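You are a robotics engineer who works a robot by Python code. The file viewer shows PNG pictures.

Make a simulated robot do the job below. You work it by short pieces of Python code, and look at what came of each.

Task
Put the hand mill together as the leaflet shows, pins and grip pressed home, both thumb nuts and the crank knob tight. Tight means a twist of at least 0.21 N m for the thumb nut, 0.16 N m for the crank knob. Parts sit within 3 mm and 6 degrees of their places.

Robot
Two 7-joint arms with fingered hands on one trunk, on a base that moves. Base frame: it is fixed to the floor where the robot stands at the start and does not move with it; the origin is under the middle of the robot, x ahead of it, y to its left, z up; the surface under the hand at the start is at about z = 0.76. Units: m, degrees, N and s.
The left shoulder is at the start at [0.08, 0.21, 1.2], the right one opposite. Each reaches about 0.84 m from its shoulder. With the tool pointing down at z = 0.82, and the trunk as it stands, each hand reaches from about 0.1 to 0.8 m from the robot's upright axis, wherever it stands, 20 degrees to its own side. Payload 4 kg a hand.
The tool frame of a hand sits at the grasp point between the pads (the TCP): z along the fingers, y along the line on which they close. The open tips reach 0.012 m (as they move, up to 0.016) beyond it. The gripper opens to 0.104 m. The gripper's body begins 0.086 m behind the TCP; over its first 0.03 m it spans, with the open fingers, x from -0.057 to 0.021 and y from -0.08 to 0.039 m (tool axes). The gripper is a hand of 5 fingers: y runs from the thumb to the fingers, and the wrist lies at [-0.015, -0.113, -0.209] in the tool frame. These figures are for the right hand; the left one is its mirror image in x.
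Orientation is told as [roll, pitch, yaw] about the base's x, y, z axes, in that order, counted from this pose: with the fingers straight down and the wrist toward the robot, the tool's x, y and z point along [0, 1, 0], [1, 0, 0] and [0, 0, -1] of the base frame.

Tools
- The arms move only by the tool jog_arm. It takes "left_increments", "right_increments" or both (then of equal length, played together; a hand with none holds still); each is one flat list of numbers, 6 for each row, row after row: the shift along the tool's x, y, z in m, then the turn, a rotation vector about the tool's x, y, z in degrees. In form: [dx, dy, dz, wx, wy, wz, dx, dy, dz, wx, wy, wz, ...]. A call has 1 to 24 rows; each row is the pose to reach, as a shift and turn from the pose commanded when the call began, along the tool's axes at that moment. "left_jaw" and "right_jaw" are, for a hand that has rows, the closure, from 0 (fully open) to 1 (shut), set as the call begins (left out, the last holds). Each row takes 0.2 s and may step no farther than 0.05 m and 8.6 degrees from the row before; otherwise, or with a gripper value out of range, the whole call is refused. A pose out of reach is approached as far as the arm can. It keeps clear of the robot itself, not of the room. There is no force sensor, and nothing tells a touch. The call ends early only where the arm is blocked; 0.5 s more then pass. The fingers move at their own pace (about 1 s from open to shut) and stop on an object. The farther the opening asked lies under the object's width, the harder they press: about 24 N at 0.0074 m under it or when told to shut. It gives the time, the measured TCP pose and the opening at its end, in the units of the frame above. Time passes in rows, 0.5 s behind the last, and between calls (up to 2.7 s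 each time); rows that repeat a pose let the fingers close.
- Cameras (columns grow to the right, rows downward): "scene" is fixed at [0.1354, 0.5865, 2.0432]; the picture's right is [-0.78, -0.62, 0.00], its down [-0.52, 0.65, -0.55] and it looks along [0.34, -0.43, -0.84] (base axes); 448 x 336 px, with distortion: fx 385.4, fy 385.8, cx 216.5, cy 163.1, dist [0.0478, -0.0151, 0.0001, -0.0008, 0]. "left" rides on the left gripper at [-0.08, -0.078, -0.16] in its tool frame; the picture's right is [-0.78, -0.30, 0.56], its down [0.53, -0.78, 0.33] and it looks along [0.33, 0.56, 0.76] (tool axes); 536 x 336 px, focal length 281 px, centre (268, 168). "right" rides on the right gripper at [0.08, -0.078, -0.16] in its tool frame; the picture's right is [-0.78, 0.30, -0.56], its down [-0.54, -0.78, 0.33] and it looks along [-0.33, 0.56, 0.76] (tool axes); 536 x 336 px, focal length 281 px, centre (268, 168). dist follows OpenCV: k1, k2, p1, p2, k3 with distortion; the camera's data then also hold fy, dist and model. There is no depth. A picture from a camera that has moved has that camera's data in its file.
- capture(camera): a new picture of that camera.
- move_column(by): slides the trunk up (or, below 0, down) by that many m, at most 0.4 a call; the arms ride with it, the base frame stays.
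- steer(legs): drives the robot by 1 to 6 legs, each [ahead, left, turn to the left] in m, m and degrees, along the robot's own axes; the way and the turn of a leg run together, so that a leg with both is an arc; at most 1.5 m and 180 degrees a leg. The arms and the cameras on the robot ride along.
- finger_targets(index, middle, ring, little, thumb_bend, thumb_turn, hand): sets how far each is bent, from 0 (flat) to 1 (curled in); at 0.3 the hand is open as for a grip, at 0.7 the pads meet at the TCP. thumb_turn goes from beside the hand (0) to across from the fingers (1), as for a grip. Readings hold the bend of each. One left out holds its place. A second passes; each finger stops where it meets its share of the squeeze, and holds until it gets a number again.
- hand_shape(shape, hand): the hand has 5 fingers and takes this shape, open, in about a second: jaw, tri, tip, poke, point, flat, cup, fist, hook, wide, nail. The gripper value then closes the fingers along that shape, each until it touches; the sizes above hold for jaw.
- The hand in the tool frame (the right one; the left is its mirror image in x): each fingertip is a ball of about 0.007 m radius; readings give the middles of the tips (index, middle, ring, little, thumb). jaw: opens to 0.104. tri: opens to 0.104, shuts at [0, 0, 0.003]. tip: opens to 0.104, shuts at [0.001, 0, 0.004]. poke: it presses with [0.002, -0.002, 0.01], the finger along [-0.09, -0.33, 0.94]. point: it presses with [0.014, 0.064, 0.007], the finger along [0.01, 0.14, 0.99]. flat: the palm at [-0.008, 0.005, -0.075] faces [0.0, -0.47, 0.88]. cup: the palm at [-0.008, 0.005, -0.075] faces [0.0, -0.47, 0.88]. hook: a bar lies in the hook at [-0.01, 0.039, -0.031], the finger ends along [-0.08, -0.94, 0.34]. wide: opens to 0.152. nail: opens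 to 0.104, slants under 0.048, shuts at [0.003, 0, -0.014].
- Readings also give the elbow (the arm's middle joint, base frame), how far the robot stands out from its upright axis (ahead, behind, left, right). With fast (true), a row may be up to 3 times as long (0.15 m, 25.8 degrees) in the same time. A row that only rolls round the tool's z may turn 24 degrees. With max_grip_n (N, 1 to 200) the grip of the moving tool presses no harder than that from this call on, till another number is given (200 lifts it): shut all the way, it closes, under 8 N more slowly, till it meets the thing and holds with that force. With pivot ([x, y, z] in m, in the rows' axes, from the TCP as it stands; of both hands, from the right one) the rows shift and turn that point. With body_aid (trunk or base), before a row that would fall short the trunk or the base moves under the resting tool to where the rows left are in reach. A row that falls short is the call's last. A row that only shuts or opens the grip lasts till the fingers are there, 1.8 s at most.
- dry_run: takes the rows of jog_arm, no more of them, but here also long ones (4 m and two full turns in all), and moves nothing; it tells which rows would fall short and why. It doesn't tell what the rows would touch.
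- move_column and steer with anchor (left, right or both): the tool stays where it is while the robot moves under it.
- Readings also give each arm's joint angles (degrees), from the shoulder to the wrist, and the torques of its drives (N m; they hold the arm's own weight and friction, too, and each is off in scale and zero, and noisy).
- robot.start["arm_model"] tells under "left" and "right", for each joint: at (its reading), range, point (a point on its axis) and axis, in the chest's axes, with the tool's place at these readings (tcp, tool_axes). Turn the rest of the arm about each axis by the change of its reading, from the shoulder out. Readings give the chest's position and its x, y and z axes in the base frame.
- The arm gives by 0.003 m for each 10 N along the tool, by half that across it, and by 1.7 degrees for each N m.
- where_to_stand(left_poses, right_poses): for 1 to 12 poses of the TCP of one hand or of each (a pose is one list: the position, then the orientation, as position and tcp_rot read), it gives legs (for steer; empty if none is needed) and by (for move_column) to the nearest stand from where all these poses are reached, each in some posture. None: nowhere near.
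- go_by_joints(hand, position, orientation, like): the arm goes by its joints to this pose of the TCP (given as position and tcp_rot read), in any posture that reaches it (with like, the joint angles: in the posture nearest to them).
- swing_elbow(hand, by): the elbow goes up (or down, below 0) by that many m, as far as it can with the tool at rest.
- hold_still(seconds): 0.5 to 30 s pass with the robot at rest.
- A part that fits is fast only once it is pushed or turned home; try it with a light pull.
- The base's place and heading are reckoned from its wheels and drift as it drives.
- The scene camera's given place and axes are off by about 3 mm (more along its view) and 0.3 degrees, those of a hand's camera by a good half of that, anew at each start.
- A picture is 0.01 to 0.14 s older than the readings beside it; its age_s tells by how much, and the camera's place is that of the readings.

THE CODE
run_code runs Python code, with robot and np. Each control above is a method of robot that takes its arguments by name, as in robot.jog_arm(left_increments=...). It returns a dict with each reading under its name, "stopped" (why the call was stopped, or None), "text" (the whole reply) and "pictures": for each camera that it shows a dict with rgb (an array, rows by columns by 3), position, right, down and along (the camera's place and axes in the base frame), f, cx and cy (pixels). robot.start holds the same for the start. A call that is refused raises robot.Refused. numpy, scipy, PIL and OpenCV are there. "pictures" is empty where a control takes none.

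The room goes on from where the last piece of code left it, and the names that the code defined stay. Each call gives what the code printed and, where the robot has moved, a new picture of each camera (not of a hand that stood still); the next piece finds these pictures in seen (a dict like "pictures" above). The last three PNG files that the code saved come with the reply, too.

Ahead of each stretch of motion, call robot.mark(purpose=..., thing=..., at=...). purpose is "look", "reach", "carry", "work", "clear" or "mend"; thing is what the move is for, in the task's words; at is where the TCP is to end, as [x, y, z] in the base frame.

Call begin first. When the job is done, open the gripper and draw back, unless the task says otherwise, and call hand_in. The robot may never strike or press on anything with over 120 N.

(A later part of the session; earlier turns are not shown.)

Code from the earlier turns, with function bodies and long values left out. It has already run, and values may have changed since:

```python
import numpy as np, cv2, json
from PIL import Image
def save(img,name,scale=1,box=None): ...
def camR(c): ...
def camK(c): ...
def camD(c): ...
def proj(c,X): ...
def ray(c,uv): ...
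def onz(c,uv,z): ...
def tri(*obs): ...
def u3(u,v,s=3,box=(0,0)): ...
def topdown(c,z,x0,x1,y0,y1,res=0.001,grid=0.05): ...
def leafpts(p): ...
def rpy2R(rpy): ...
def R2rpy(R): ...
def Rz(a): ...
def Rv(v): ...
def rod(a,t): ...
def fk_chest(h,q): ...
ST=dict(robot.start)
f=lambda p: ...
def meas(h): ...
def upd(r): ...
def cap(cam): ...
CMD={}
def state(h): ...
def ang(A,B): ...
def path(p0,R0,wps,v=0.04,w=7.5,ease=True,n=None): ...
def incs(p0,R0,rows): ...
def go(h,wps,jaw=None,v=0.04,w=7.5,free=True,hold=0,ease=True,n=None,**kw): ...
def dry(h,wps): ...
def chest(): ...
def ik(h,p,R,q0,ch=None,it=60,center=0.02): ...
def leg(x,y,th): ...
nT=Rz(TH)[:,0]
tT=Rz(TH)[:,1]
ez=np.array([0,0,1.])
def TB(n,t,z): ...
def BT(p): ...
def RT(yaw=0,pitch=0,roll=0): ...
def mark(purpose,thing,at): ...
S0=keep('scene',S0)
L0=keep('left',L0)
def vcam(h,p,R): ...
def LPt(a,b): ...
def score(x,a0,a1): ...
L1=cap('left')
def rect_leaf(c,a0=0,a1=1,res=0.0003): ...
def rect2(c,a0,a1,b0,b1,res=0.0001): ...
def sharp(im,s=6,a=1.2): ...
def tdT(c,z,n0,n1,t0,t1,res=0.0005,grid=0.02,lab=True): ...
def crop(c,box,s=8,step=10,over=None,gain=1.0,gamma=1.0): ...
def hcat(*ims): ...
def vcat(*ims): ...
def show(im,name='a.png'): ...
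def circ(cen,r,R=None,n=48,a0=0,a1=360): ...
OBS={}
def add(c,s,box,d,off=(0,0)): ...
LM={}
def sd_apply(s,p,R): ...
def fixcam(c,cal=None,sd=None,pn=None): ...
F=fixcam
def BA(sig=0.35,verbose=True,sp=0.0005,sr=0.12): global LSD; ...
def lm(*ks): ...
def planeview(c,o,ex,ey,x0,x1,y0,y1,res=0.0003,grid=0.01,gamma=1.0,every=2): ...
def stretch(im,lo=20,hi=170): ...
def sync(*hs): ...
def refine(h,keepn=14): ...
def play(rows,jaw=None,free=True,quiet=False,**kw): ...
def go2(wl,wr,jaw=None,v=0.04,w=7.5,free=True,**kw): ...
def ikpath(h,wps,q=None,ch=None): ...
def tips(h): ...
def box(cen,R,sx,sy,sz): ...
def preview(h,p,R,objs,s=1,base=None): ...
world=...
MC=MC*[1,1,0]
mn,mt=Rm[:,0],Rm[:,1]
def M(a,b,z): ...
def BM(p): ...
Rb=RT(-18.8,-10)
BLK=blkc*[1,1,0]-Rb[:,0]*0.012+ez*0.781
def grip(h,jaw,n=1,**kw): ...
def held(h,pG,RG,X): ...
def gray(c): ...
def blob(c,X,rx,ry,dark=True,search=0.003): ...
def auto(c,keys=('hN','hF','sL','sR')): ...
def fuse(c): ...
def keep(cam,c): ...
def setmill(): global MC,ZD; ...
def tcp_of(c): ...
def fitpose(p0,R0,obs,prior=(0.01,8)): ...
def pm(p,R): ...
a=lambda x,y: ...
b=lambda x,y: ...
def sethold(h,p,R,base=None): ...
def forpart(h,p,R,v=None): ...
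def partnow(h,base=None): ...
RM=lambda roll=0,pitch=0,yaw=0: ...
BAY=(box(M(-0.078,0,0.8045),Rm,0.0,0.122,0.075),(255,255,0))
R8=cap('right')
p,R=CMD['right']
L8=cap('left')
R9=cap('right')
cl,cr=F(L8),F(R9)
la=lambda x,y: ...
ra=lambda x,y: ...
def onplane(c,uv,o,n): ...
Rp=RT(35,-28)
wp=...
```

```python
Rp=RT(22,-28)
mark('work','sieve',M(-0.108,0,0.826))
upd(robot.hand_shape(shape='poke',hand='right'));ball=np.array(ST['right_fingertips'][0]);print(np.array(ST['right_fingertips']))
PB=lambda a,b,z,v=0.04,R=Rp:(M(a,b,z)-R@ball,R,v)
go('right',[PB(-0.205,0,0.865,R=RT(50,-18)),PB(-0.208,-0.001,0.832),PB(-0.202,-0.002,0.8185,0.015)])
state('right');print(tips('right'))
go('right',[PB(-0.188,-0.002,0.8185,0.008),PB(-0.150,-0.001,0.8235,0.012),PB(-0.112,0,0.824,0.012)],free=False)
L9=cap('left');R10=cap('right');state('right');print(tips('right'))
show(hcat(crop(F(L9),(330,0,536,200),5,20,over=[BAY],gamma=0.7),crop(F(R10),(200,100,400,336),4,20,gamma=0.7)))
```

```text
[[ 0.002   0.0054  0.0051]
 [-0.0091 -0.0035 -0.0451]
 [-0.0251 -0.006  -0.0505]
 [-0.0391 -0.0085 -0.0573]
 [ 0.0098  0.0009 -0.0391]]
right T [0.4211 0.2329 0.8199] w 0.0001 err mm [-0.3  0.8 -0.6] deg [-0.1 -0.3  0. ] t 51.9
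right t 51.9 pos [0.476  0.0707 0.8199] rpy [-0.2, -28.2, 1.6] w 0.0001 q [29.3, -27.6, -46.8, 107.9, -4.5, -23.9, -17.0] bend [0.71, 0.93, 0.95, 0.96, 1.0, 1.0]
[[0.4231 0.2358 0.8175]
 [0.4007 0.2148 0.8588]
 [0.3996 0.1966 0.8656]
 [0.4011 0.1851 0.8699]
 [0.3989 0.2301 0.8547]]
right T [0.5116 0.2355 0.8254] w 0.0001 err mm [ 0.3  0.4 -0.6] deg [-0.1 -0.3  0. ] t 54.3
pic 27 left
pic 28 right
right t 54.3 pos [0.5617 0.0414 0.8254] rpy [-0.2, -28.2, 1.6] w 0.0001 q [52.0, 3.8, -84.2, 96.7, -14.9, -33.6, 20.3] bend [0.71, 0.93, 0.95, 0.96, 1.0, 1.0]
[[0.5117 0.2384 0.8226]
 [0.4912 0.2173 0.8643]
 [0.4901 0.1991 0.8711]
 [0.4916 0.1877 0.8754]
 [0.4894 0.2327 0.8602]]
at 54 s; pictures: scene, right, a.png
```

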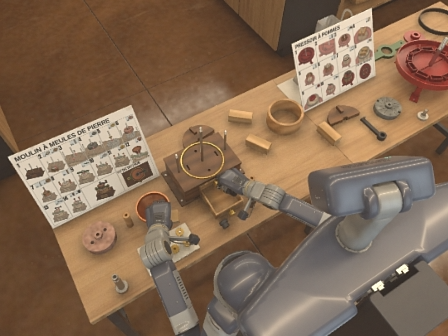

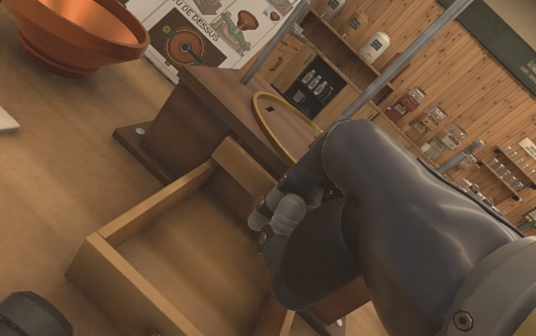

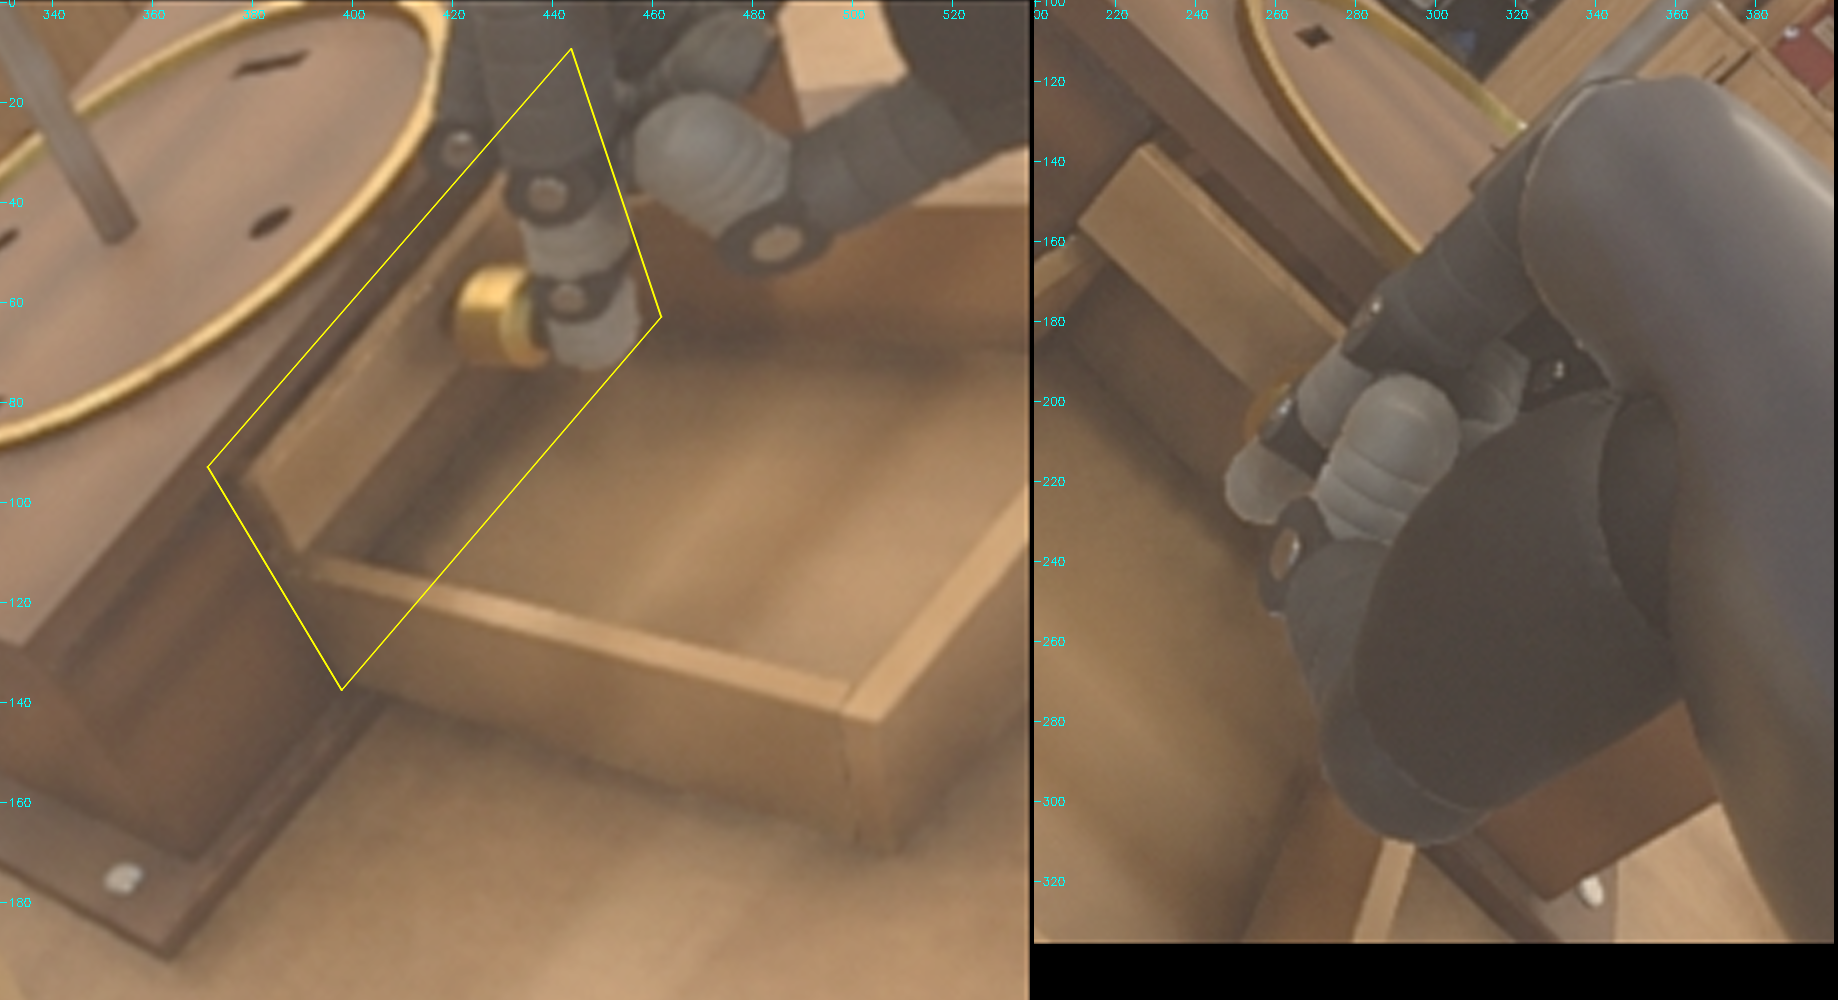

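```python
def show(im,name='a.png'):
    s=min(1,2000/max(im.shape[:2]))
    if s<1: im=cv2.resize(im,None,fx=s,fy=s,interpolation=cv2.INTER_AREA);print('scaled',round(s,3))
    Image.fromarray(im).save(name)
print(np.array(ST['right_fingertips'][0]),ST['right_joint torques'])
print('front',BM(tri((F(L9),la(250,482)),(F(R10),ra(1146,143)))[0]))
go('right',[PB(-0.102,0,0.824,0.005)],free=False)
L9=cap('left');R10=cap('right');print(np.array(ST['right_fingertips'][0]),ST['right_joint torques'],ST['right_bend'])
show(hcat(crop(F(L9),(350,20,470,140),7,20,over=[BAY],gamma=0.6),crop(F(R10),(200,100,320,220),7,20,gamma=0.6)))
```

```text
[ 0.0027 -0.0003  0.003 ] [0.53, 1.42, 0.9, 7.63, -0.02, 1.23, -0.03]
front [-0.1421  0.0859  0.8505]
right T [0.5206 0.2348 0.8267] w 0.0001 err mm [-0.7 -0.4  0.7] deg [-0.1 -0.3  0. ] t 55.5
pic 29 left
pic 30 right
[ 0.0027 -0.0003  0.003 ] [0.32, 3.1, 0.31, 7.04, -0.07, 1.1, -0.05] [0.71, 0.93, 0.95, 0.96, 1.0, 1.0]
at 56 s; pictures: scene, right, a.png
```

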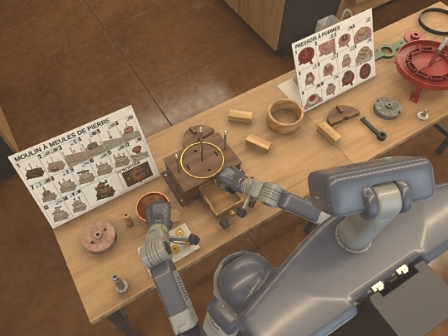

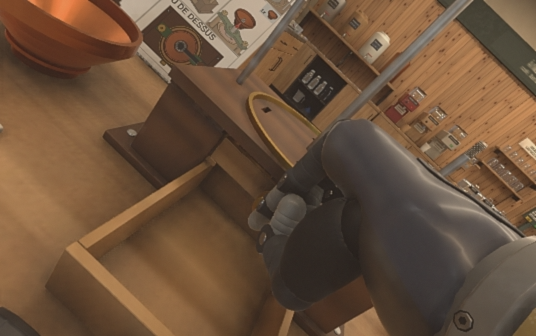

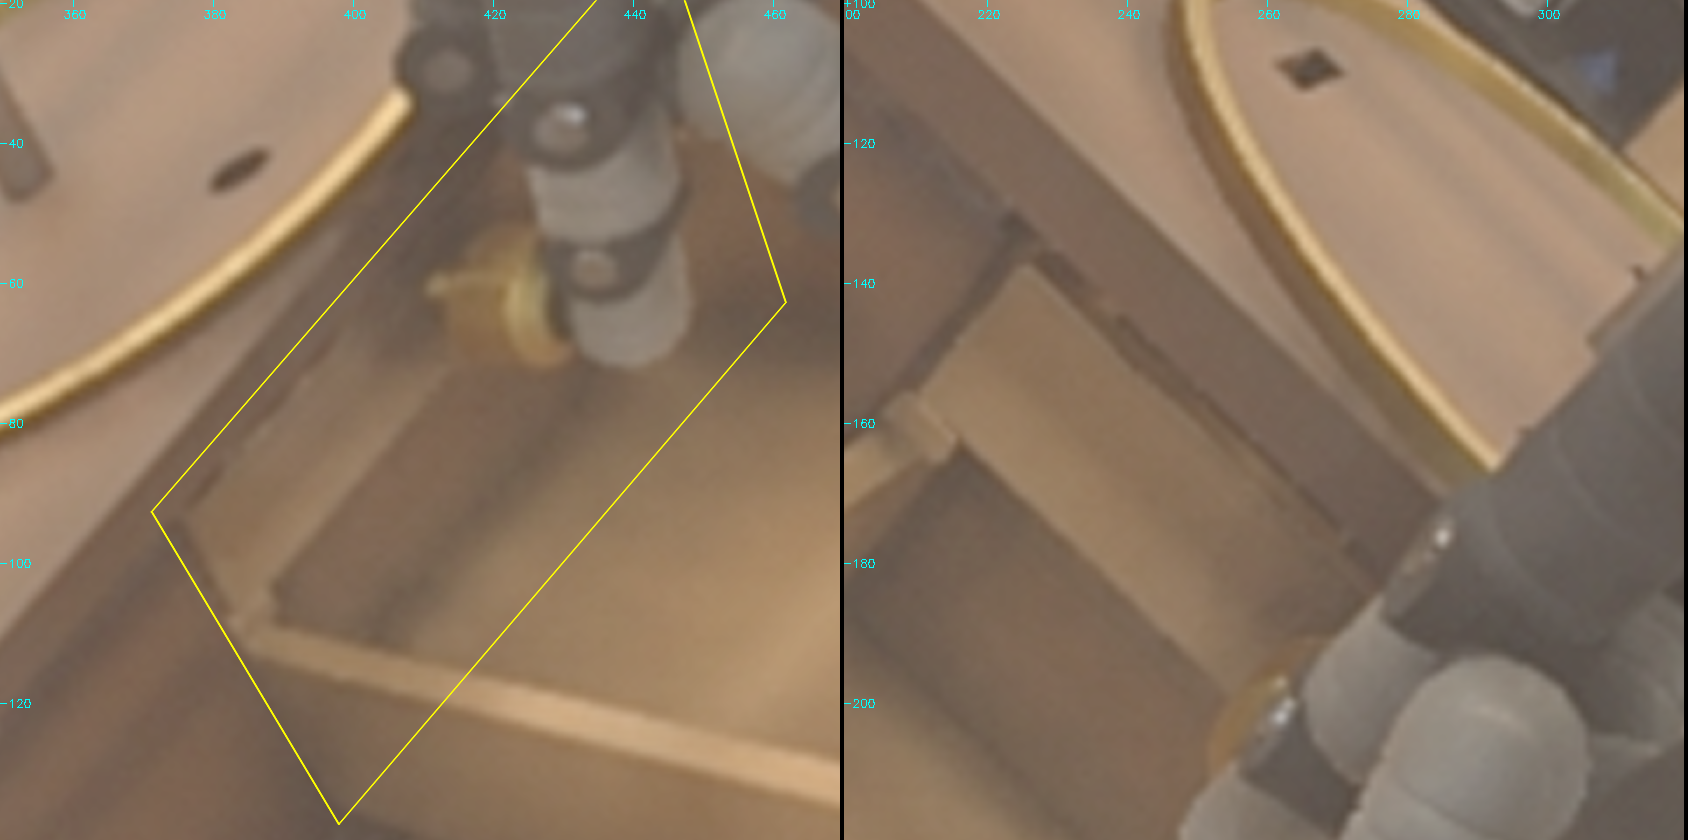

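```python
ball=np.array([0.0027,-0.0003,0.003]);print('ball now',BM(CMD['right'][0]+CMD['right'][1]@ball))
mark('work','flour drawer',PB(-0.107,0,0.786)[0])
go('right',[PB(-0.20,0,0.824),PB(-0.229,0,0.808,0.025),PB(-0.231,0,0.779,0.02)])
go('right',[PB(-0.220,0,0.779,0.008),PB(-0.17,0,0.783,0.015),PB(-0.125,0,0.786,0.015),PB(-0.111,0,0.786,0.008)],free=False)
L9=cap('left');R10=cap('right');print(np.array(ST['right_fingertips'][0]),ST['right_joint torques'],ST['right_bend'])
show(hcat(crop(F(L9),(350,20,490,160),7,20,over=[BAY],gamma=0.6),crop(F(R10),(160,70,300,250),6,20,gamma=0.6)))
```

```text
ball now [-0.1079 -0.0015  0.8232]
right T [0.3979 0.2344 0.7828] w 0.0001 err mm [-0.3 -1.   1. ] deg [ 0.1 -0.1  0.1] t 57.4
right T [0.5123 0.2392 0.7935] w 0.0001 err mm [-5.9  2.4  4.7] deg [ 0.4 -1.6 -0.1] t 60.3
pic 31 left
pic 32 right
[ 0.0027 -0.0003  0.003 ] [4.02, 5.69, 3.65, 8.19, -0.69, 2.71, -0.01] [0.71, 0.97, 0.95, 0.96, 1.0, 1.0]
at 60 s; pictures: scene, right, left, a.png
```

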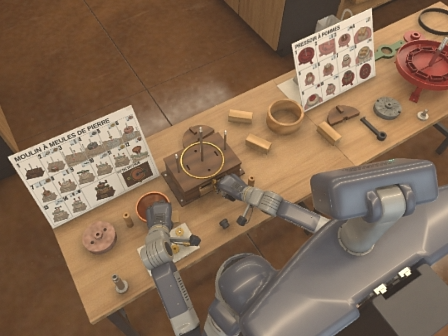

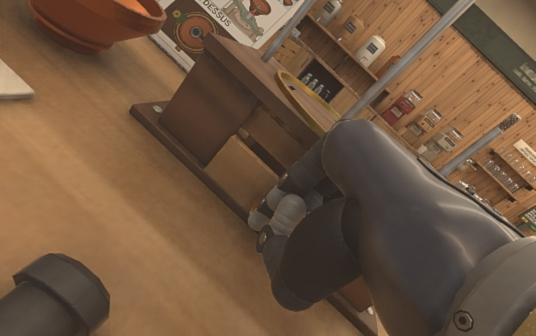

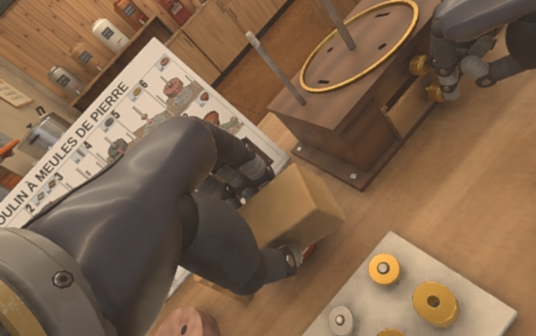

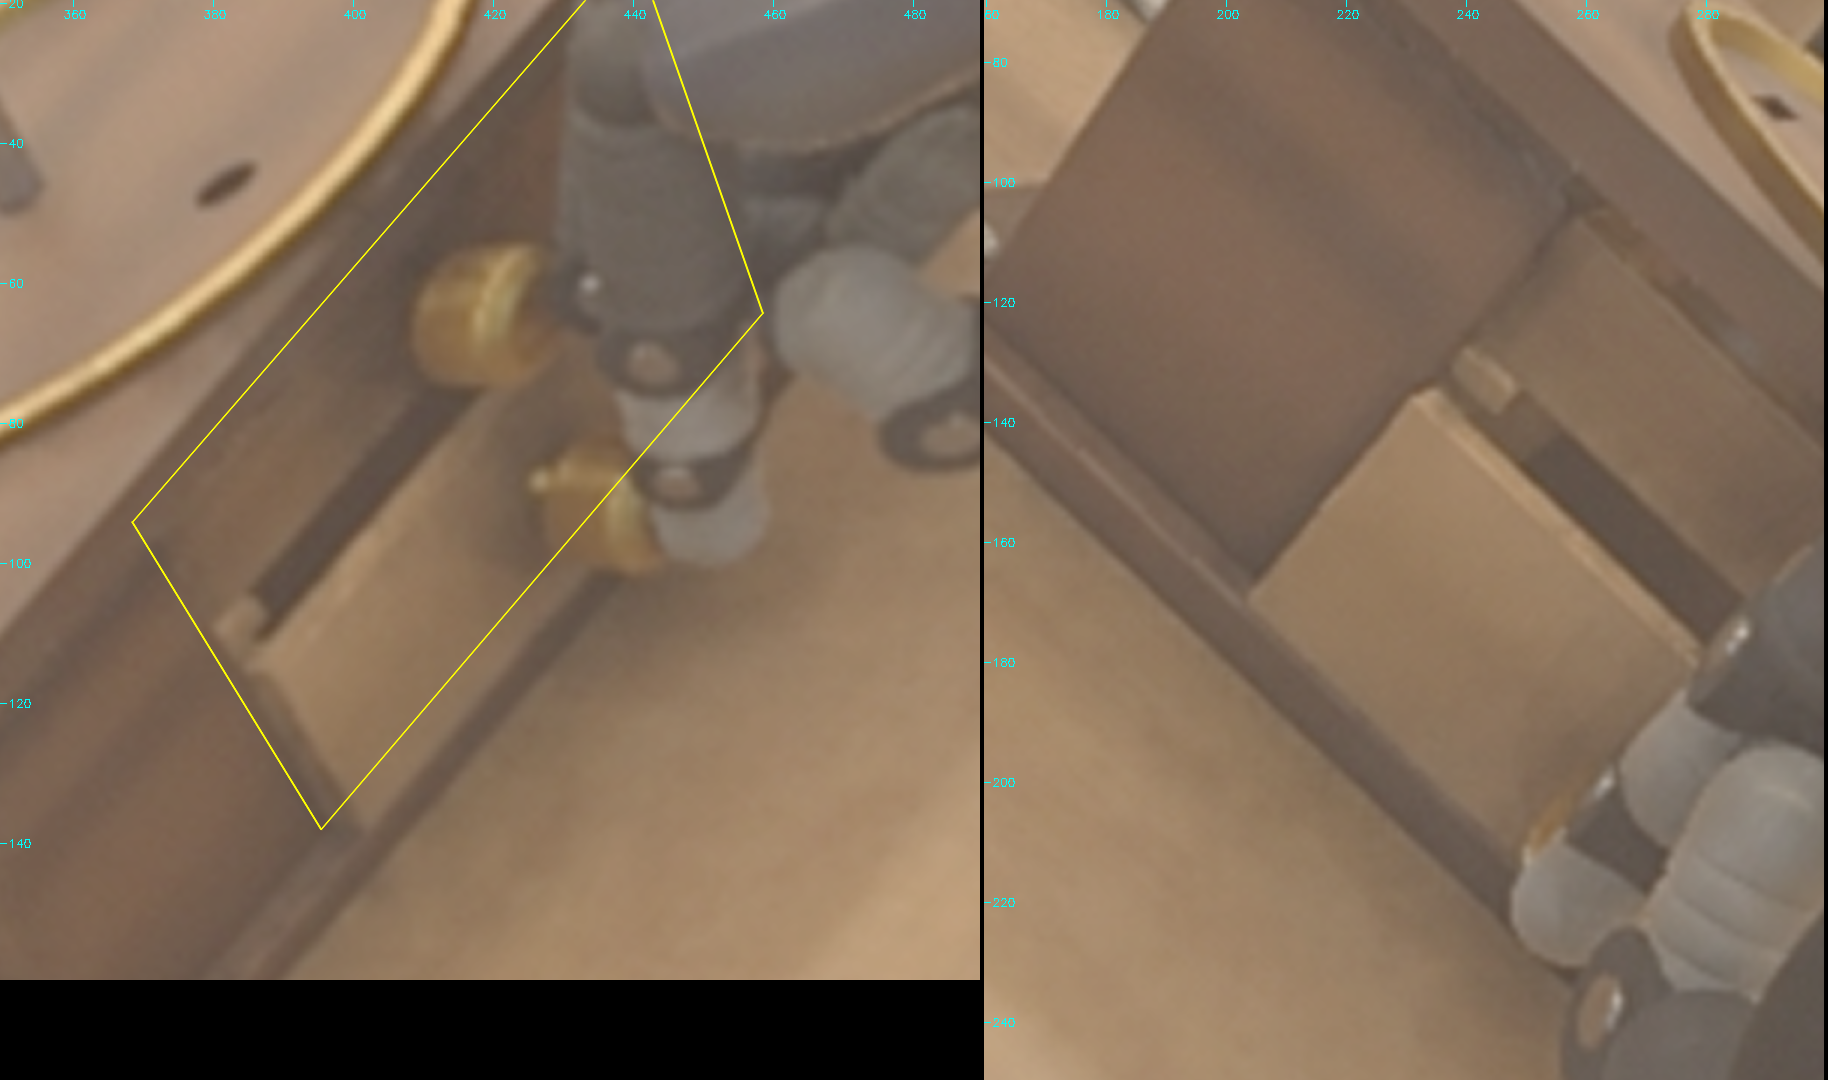

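```python
go('right',[PB(-0.132,0,0.786,0.012)])
upd(robot.finger_targets(index=0.58,hand='right'));upd(robot.hold_still(seconds=0.5));ball=np.array(ST['right_fingertips'][0]);print(ball,ST['right_bend'],BM(CMD['right'][0]+CMD['right'][1]@ball))
go('right',[PB(-0.114,0,0.785,0.006),PB(-0.104,0,0.785,0.004)],free=False)
L9=cap('left');R10=cap('right');print(np.array(ST['right_fingertips'][0]),ST['right_joint torques'],ST['right_bend']);print(BM(TB(*tips('right')[0])))
auto(L9,('hN','sL','sR'))
show(hcat(crop(F(L9),(350,20,490,160),7,20,over=[BAY],gamma=0.6),crop(F(R10),(160,70,300,250),6,20,gamma=0.6)))
```

```text
right T [0.4962 0.2344 0.7881] w 0.0001 err mm [-0.9 -2.1 -0.7] deg [ 0.1 -0.1  0. ] t 61.9
[0.0051 0.0113 0.0056] [0.61, 0.93, 0.95, 0.96, 1.0, 1.0] [-0.1223  0.0062  0.7891]
right T [0.5117 0.2323 0.7841] w 0.0353 err mm [-3.7  2.  -0.5] deg [ 0.3 -0.2 -0. ] t 65.0
pic 33 left
pic 34 right
[0.0038 0.012  0.0059] [2.18, 3.49, 1.14, 8.18, -0.24, 2.05, 0.0] [0.61, 0.94, 0.95, 0.96, 1.0, 1.0]
[-0.1065  0.0011  0.7846]
33 hN [382.9  44.4] off mm [-0.3  0.   0. ] contrast 68 area 0.79 was None
33 sL [323.4  80.4] off mm [-0.6 -0.1  0. ] contrast 71 area 0.82 was None
33 sR [382.6  12.9] off mm [-0.1  0.1  0. ] contrast 65 area 0.84 was None
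at 65 s; pictures: scene, right, a.png
```

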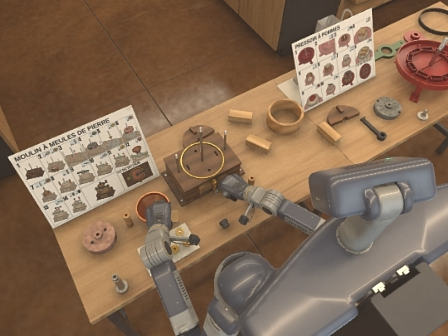

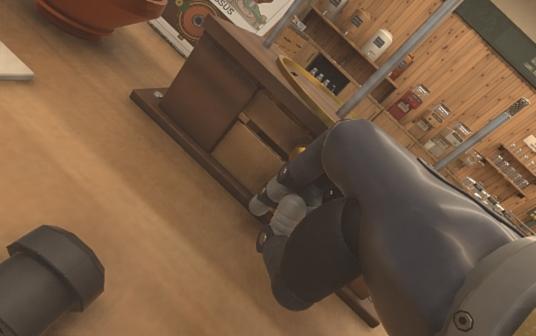

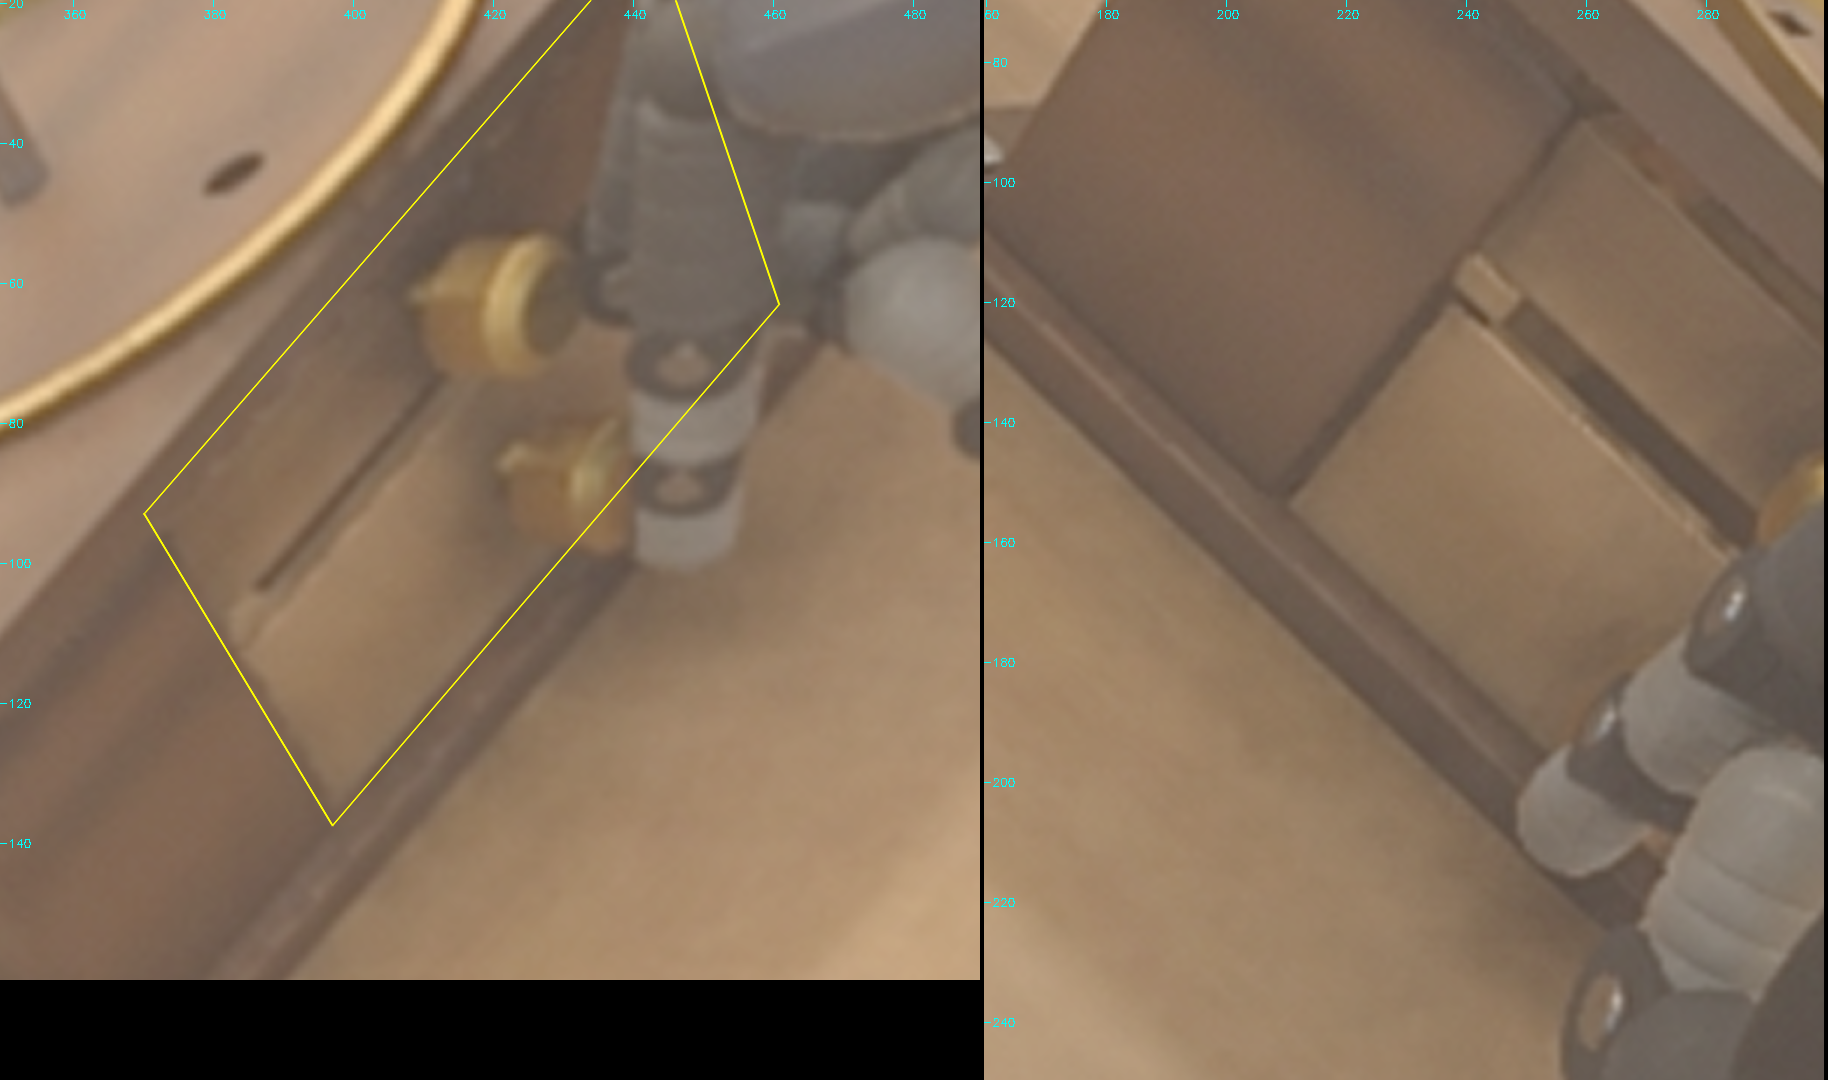

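```python
cr=F(R10);rb=lambda x,y:u3(x-984,y,6,(160,70))
for nm,uv in(('flour bottom',(1289,503)),('flour bottom2',(1540,742)),('cab corner',(1272,492)),('cab',(1100,325)),('plate edge',(1272,520))): print(nm,BM(onz(cr,rb(*uv),0.767)))
for nm,uv in(('rail top in',(1521,296)),('rail top out',(1477,253)),('sieve bottom',(1700,452)),('sieve bottom',(1530,294))): print(nm,BM(onz(cr,rb(*uv),0.8132)))
cl=F(L9);lb=lambda x,y:u3(x,y,7,(350,20))
print('sieve knob rim',BM(onplane(cl,lb(548,303),MC,mt)),'flour knob ring', BM(onplane(cl,lb(580,482),MC+mt*0.0105,mt)),'sieve ring',BM(onplane(cl,lb(497,303),MC+mt*0.0105,mt)))
```

```text
flour bottom [-0.0725  0.0589  0.767 ]
flour bottom2 [-0.0726  0.0097  0.767 ]
cab corner [-0.0736  0.0616  0.767 ]
cab [-0.0729  0.0957  0.767 ]
plate edge [-0.0791  0.0579  0.767 ]
rail top in [-0.0714  0.0523  0.8132]
rail top out [-0.0711  0.0604  0.8132]
sieve bottom [-0.0673  0.0212  0.8132]
sieve bottom [-0.0684  0.0521  0.8132]
sieve knob rim [-0.0973  0.      0.8255] flour knob ring [-0.1009  0.0105  0.7996] sieve ring [-0.1001  0.0105  0.8355]
at 65 s; pictures: none, as the robot has not moved
```

```python
pro=TB(0.50,0.03,0.93);Rro=RT(35,-22)
show(preview('right',pro,Rro,world[:2]+[M(-0.05,0,0.86)[None],M(0.05,0,0.86)[None]]))
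mark('clear','flour drawer',pro)
p,R=CMD['right']
go('right',[(p-mn*0.025+ez*0.004,R,0.02),(p-mn*0.045+ez*0.075-mt*0.01,R),(TB(0.48,0.13,0.915),RT(30,-24)),(pro,Rro)])
BL2=BLK-nT*0.010
mark('carry','block in front of the drawer bay',BL2)
go('left',[(TB(0.455,0.33,0.875),RT(-22,-15)),(BL2+ez*0.04,Rb),(BL2+ez*0.001,Rb,0.015)])
R11=cap('right');show(crop(F(R11),(0,0,536,336),3,20),'b.png')
```

```text
right T [0.4974 0.0287 0.9282] w 0.043 err mm [-2.6 -1.3 -1.8] deg [ 0.2 -0.2  0.1] t 68.3
left T [0.4552 0.236  0.7842] w 0.031 err mm [-2.3 -1.3  2.2] deg [ 0.1  0.1 -0.2] t 70.8
pic 35 right
at 71 s; pictures: scene, right, left, a.png, b.png
```

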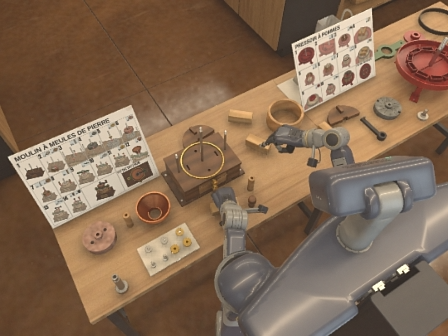

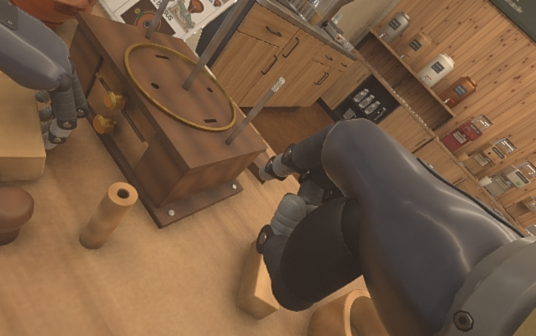

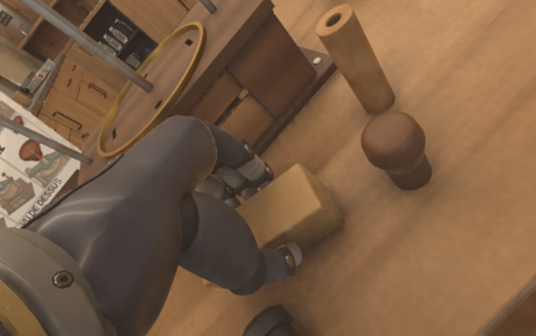

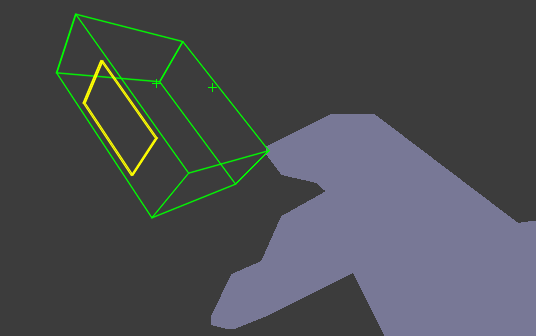

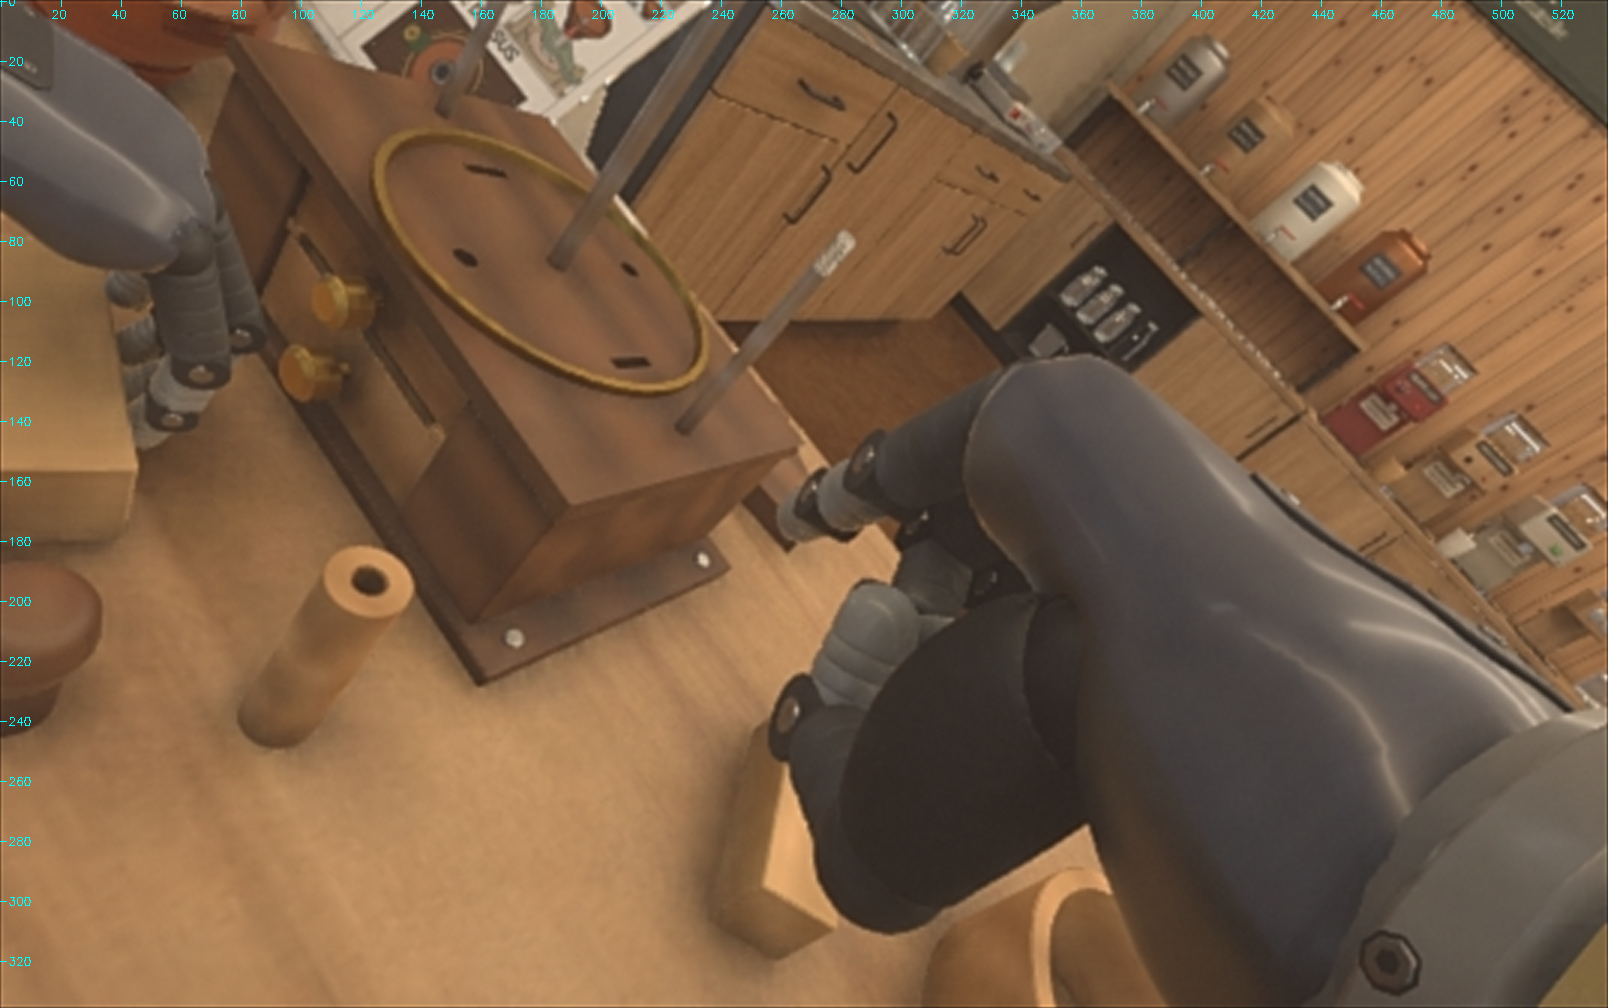

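```python
mark('clear','block in front of the drawer bay',BL2+ez*0.06)
grip('left',0.54)
go('left',[(BL2+ez*0.03-nT*0.002,Rb,0.02),(BL2+ez*0.07-nT*0.012+tT*0.02,Rb)])
auto(R11);add(R11,3,(0,0),dict(scRN=(514,637),scRF=(703,559),bRN=(480,686),dRN=(571,504),dRF=(799,447),postR=(370,580)))
show(hcat(crop(R9,(190,0,310,130),6),crop(R8,(230,0,350,130),6)),'a.png')
show(hcat(crop(L1,(360,270,440,330),8),crop(L0,(305,200,365,250),8),crop(S0,(140,235,180,275),10)),'b.png')
```

```text
left grip w 0.0467 bend [0.51, 0.52, 0.52, 0.52, 0.52, 1.0] err [-1.9 -2.  -0.8] t 72.0
[[-0.0061  0.0307  0.0052]
 [ 0.0109  0.0313  0.0041]
 [ 0.0264  0.0303 -0.0001]
 [ 0.0434  0.0327 -0.0118]
 [-0.0001 -0.0324  0.0029]]
left T [0.4458 0.2571 0.851 ] w 0.047 err mm [ 0.3 -0.2  0. ] deg [-0.  -0.   0.1] t 73.2
35 hN [154.8  85.5] off mm [0.9 1.5 0. ] contrast 47 area 0.89 was None
35 hF [209.3  89.4] off mm [0.9 1.5 0. ] contrast 53 area 0.76 was None
35 sL [162.1  56.6] off mm [1.4 2.  0. ] contrast 47 area 0.86 was None
35 sR [210.1 120.4] off mm [0.6 1.4 0. ] contrast 54 area 0.92 was None
at 73 s; pictures: scene, left, a.png, b.png
```

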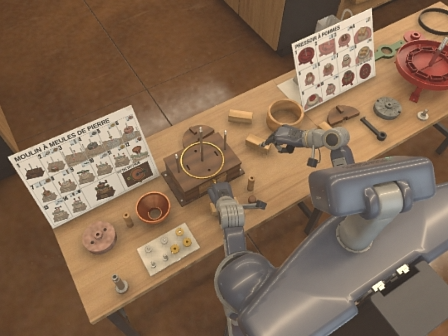

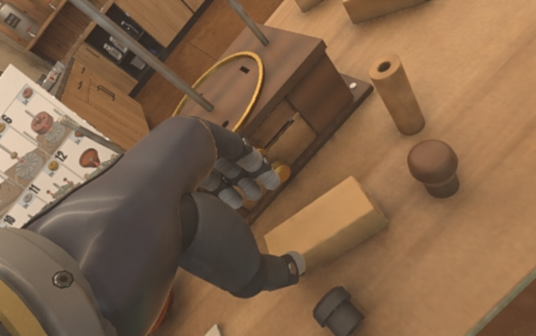

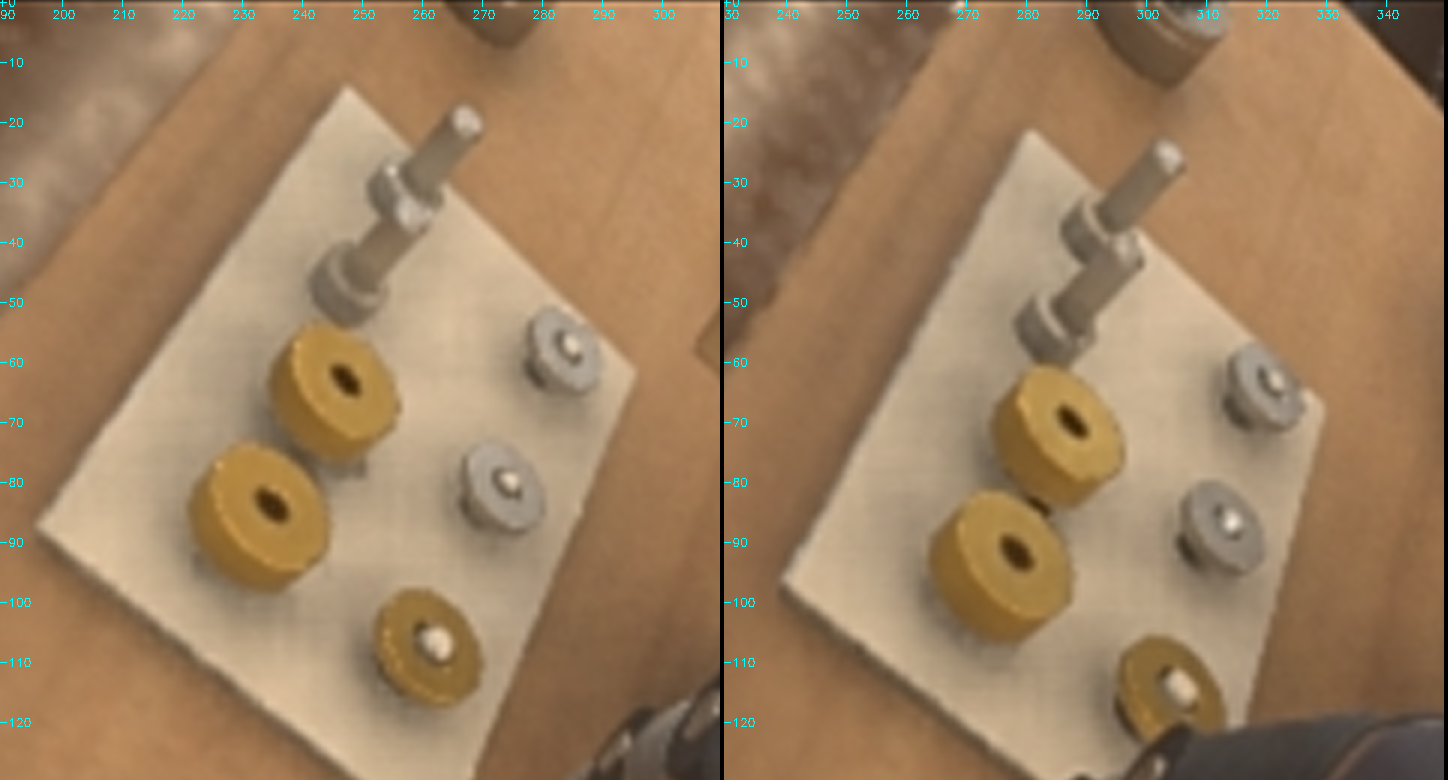

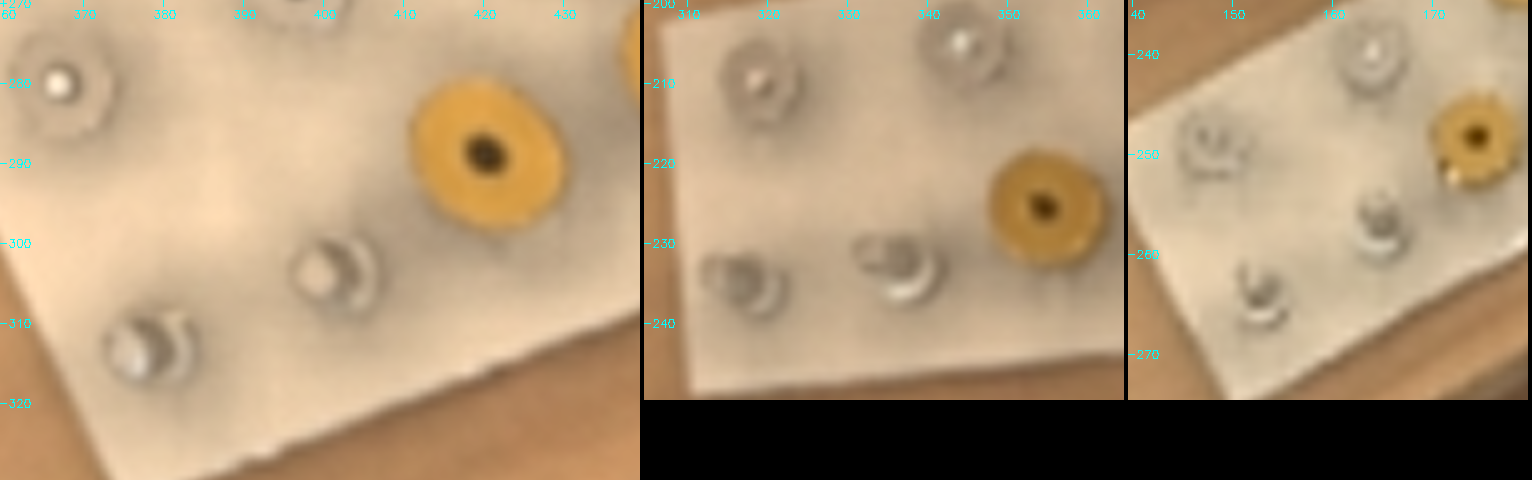

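```python
add(R9,6,(190,0),dict(pinA=(464,122),pinB=(410,213),nut1=(346,380),nut2=(273,506),m3=(35,526),m4=(346,85),m1=(636,373),w1=(570,345),w2=(508,482),bw=(437,641)))
add(R8,6,(230,0),dict(pinA=(1166,158),pinB=(1122,252),nut1=(1073,422),nut2=(1016,552),m3=(778,588),m4=(1029,128),m1=(1328,403),w1=(1274,381),w2=(1230,522),bw=(1181,686)),off=(724,0))
add(L1,8,(360,270),dict(pinA=(128,355),pinB=(318,274),nut1=(486,155),w1=(58,84)))
BA(sp=0.0005,sr=0.08);setmill();lm('pinA','pinB','nut1','nut2','w1','w2','bw','m1','m2','m3','m4','spT','stL','stR','hN','hF')
for k in('pinA','pinB'):
    print(k,BT(LM[k]))
ov=[]
for k in('pinA','pinB'):
    X=LM[k];ov+=[circ(X-ez*0.001,0.004),circ(X*[1,1,0]+ez*0.770,0.008),circ(X*[1,1,0]+ez*0.762,0.008)]
show(hcat(crop(F(R9),(230,5,290,65),12,over=ov),crop(F(R8),(265,10,325,70),12,over=ov)),'a.png')
```

```text
big 2 bLN [-0.1  1. ]
 big 10 bLN [-0.5  0.9]
 big 35 dRF [ 2.  -1.1]
rms px 0.2441334683772161 prior rms 0.40776842580358047
left [-0.4  0.2 -3. ] [-0.09  0.14  0.23] +- [0.9 0.9 0.8] [0.09 0.08 0.07]
right [ 0.9 -0.2 -0.7] [ 0.03 -0.01 -0.13] +- [0.8 0.8 0.8] [0.09 0.08 0.08]
scene [-0.1  0.4  3.8] [-0.05 -0.06  0.07] +- [2.5 2.6 2.5] [0.11 0.1  0.11]
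stand 0 [0.0001 0.0027 0.3033]
mill [0.6294 0.2409 0.8533]
pinA [0.3958 0.5621 0.795 ] [0.8 1.2 1.3]
pinB [0.3964 0.5171 0.7951] [0.8 1.1 1.3]
nut1 [0.4062 0.476  0.7804] [0.7 0.9 1.3]
nut2 [0.4067 0.4286 0.7807] [0.6 0.8 1.2]
w1 [0.4521 0.5534 0.7773] [0.9 1.  1.3]
w2 [0.4532 0.4935 0.777 ] [0.8 0.9 1.2]
bw [0.4537 0.4333 0.7779] [0.7 0.8 1.2]
m1 [0.4781 0.5876 0.7648] [0.9 1.1 1.4]
m2 [0.4807 0.3991 0.7641] [0.7 0.8 1.3]
m3 [0.372  0.3974 0.7627] [0.6 0.7 1.2]
m4 [0.3692 0.5865 0.7637] [0.8 1.1 1.3]
spT [0.6291 0.2404 1.0447] [0.7 0.7 1.2]
stL [0.6281 0.3387 0.9633] [0.9 0.7 1.3]
stR [0.63   0.1427 0.9648] [1.2 0.9 3. ]
hN [0.5797 0.2402 0.8534] [0.5 0.6 1. ]
hF [0.6786 0.2418 0.8533] [0.7 0.7 1. ]
pinA [0.3958 0.5621 0.795 ]
pinB [0.3964 0.5171 0.7951]
at 73 s; pictures: a.png
```

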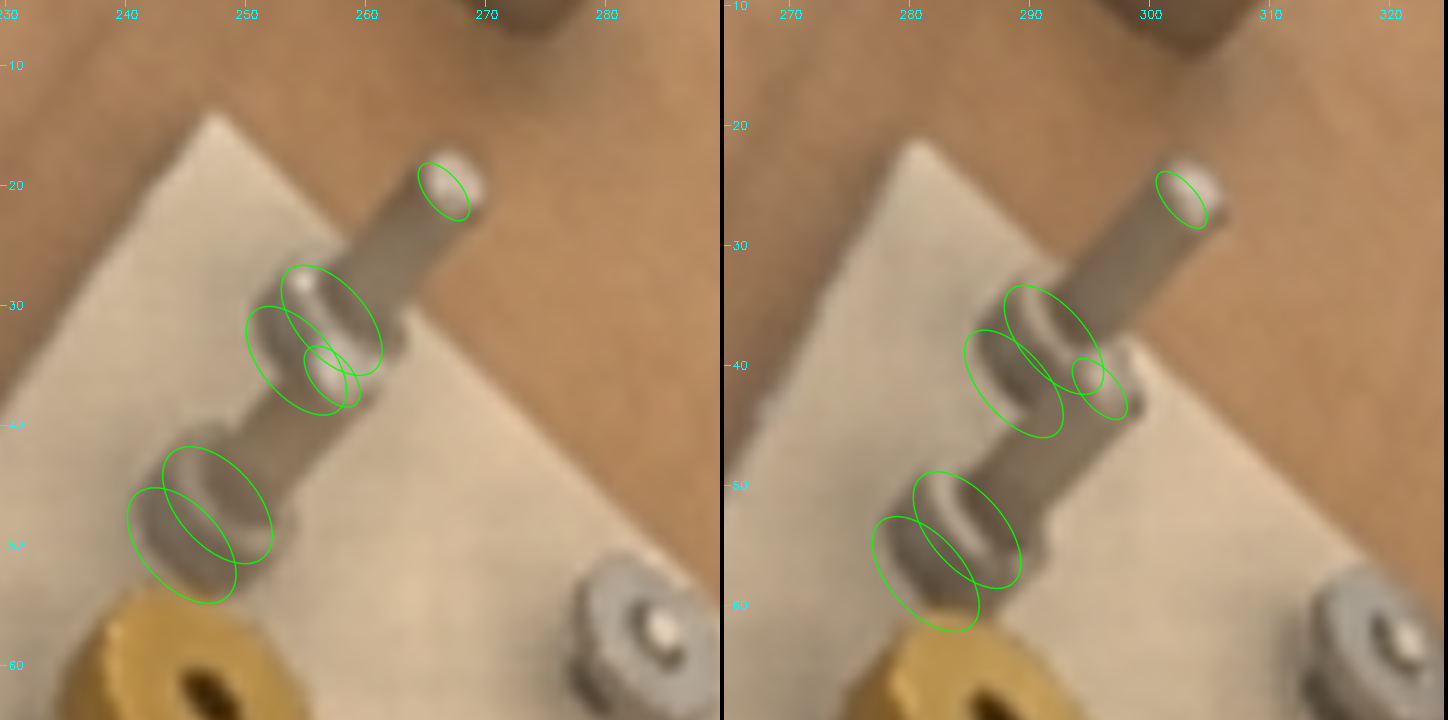

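```python
del OBS[35,'dRF']
pA=LM['pinA']*[1,1,0]+ez*0.792;Rpin=RT(10)
mark('reach','pin',pA)
upd(robot.hand_shape(shape='tip',hand='left'));print(np.array(ST['left_fingertips']),ST['left_bend'])
go('left',[(TB(0.41,0.45,0.865),RT(0,-4)),(pA+ez*0.035+tT*0.0,Rpin,0.03)],jaw=0.72)
print(np.array(ST['left_fingertips']),ST['left_bend']);state('left')
L10=cap('left');R12=cap('right')
ov=[]
for k in('pinA','pinB'):
    X=LM[k];ov+=[circ(X-ez*0.001,0.0045),circ(X*[1,1,0]+ez*0.773,0.008)]
p,R=tcp_of(L10)
show(crop(F(L10),(200,130,400,300),7,over=ov+[(p+R@np.array(x),(255,0,0)) for x in ST['left_fingertips']]),'a.png')
```

```text
[[ 0.0002  0.0559  0.003 ]
 [ 0.0086 -0.0041 -0.0448]
 [ 0.0247 -0.007  -0.0535]
 [ 0.036  -0.0084 -0.0561]
 [ 0.     -0.0592  0.0011]] [0.32, 0.92, 0.93, 0.92, 0.35, 0.98]
left T [0.395  0.5609 0.8267] w 0.0293 err mm [-0.8 -1.1 -0.3] deg [-0.1 -0.   0. ] t 77.5
[[-0.0002  0.0218  0.0036]
 [ 0.0089 -0.0039 -0.0468]
 [ 0.0251 -0.0071 -0.055 ]
 [ 0.0357 -0.0084 -0.0616]
 [ 0.0001 -0.0222  0.0015]] [0.58, 0.93, 0.95, 0.96, 0.59, 1.0]
left t 77.5 pos [0.5664 0.3871 0.8267] rpy [-0.1, 0.0, -10.5] w 0.0293 q [99.8, 65.8, -117.9, 116.6, 28.0, -50.5, 48.3] bend [0.58, 0.93, 0.95, 0.96, 0.59, 1.0]
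pic 36 left
pic 37 right
at 78 s; pictures: scene, left, a.png
```

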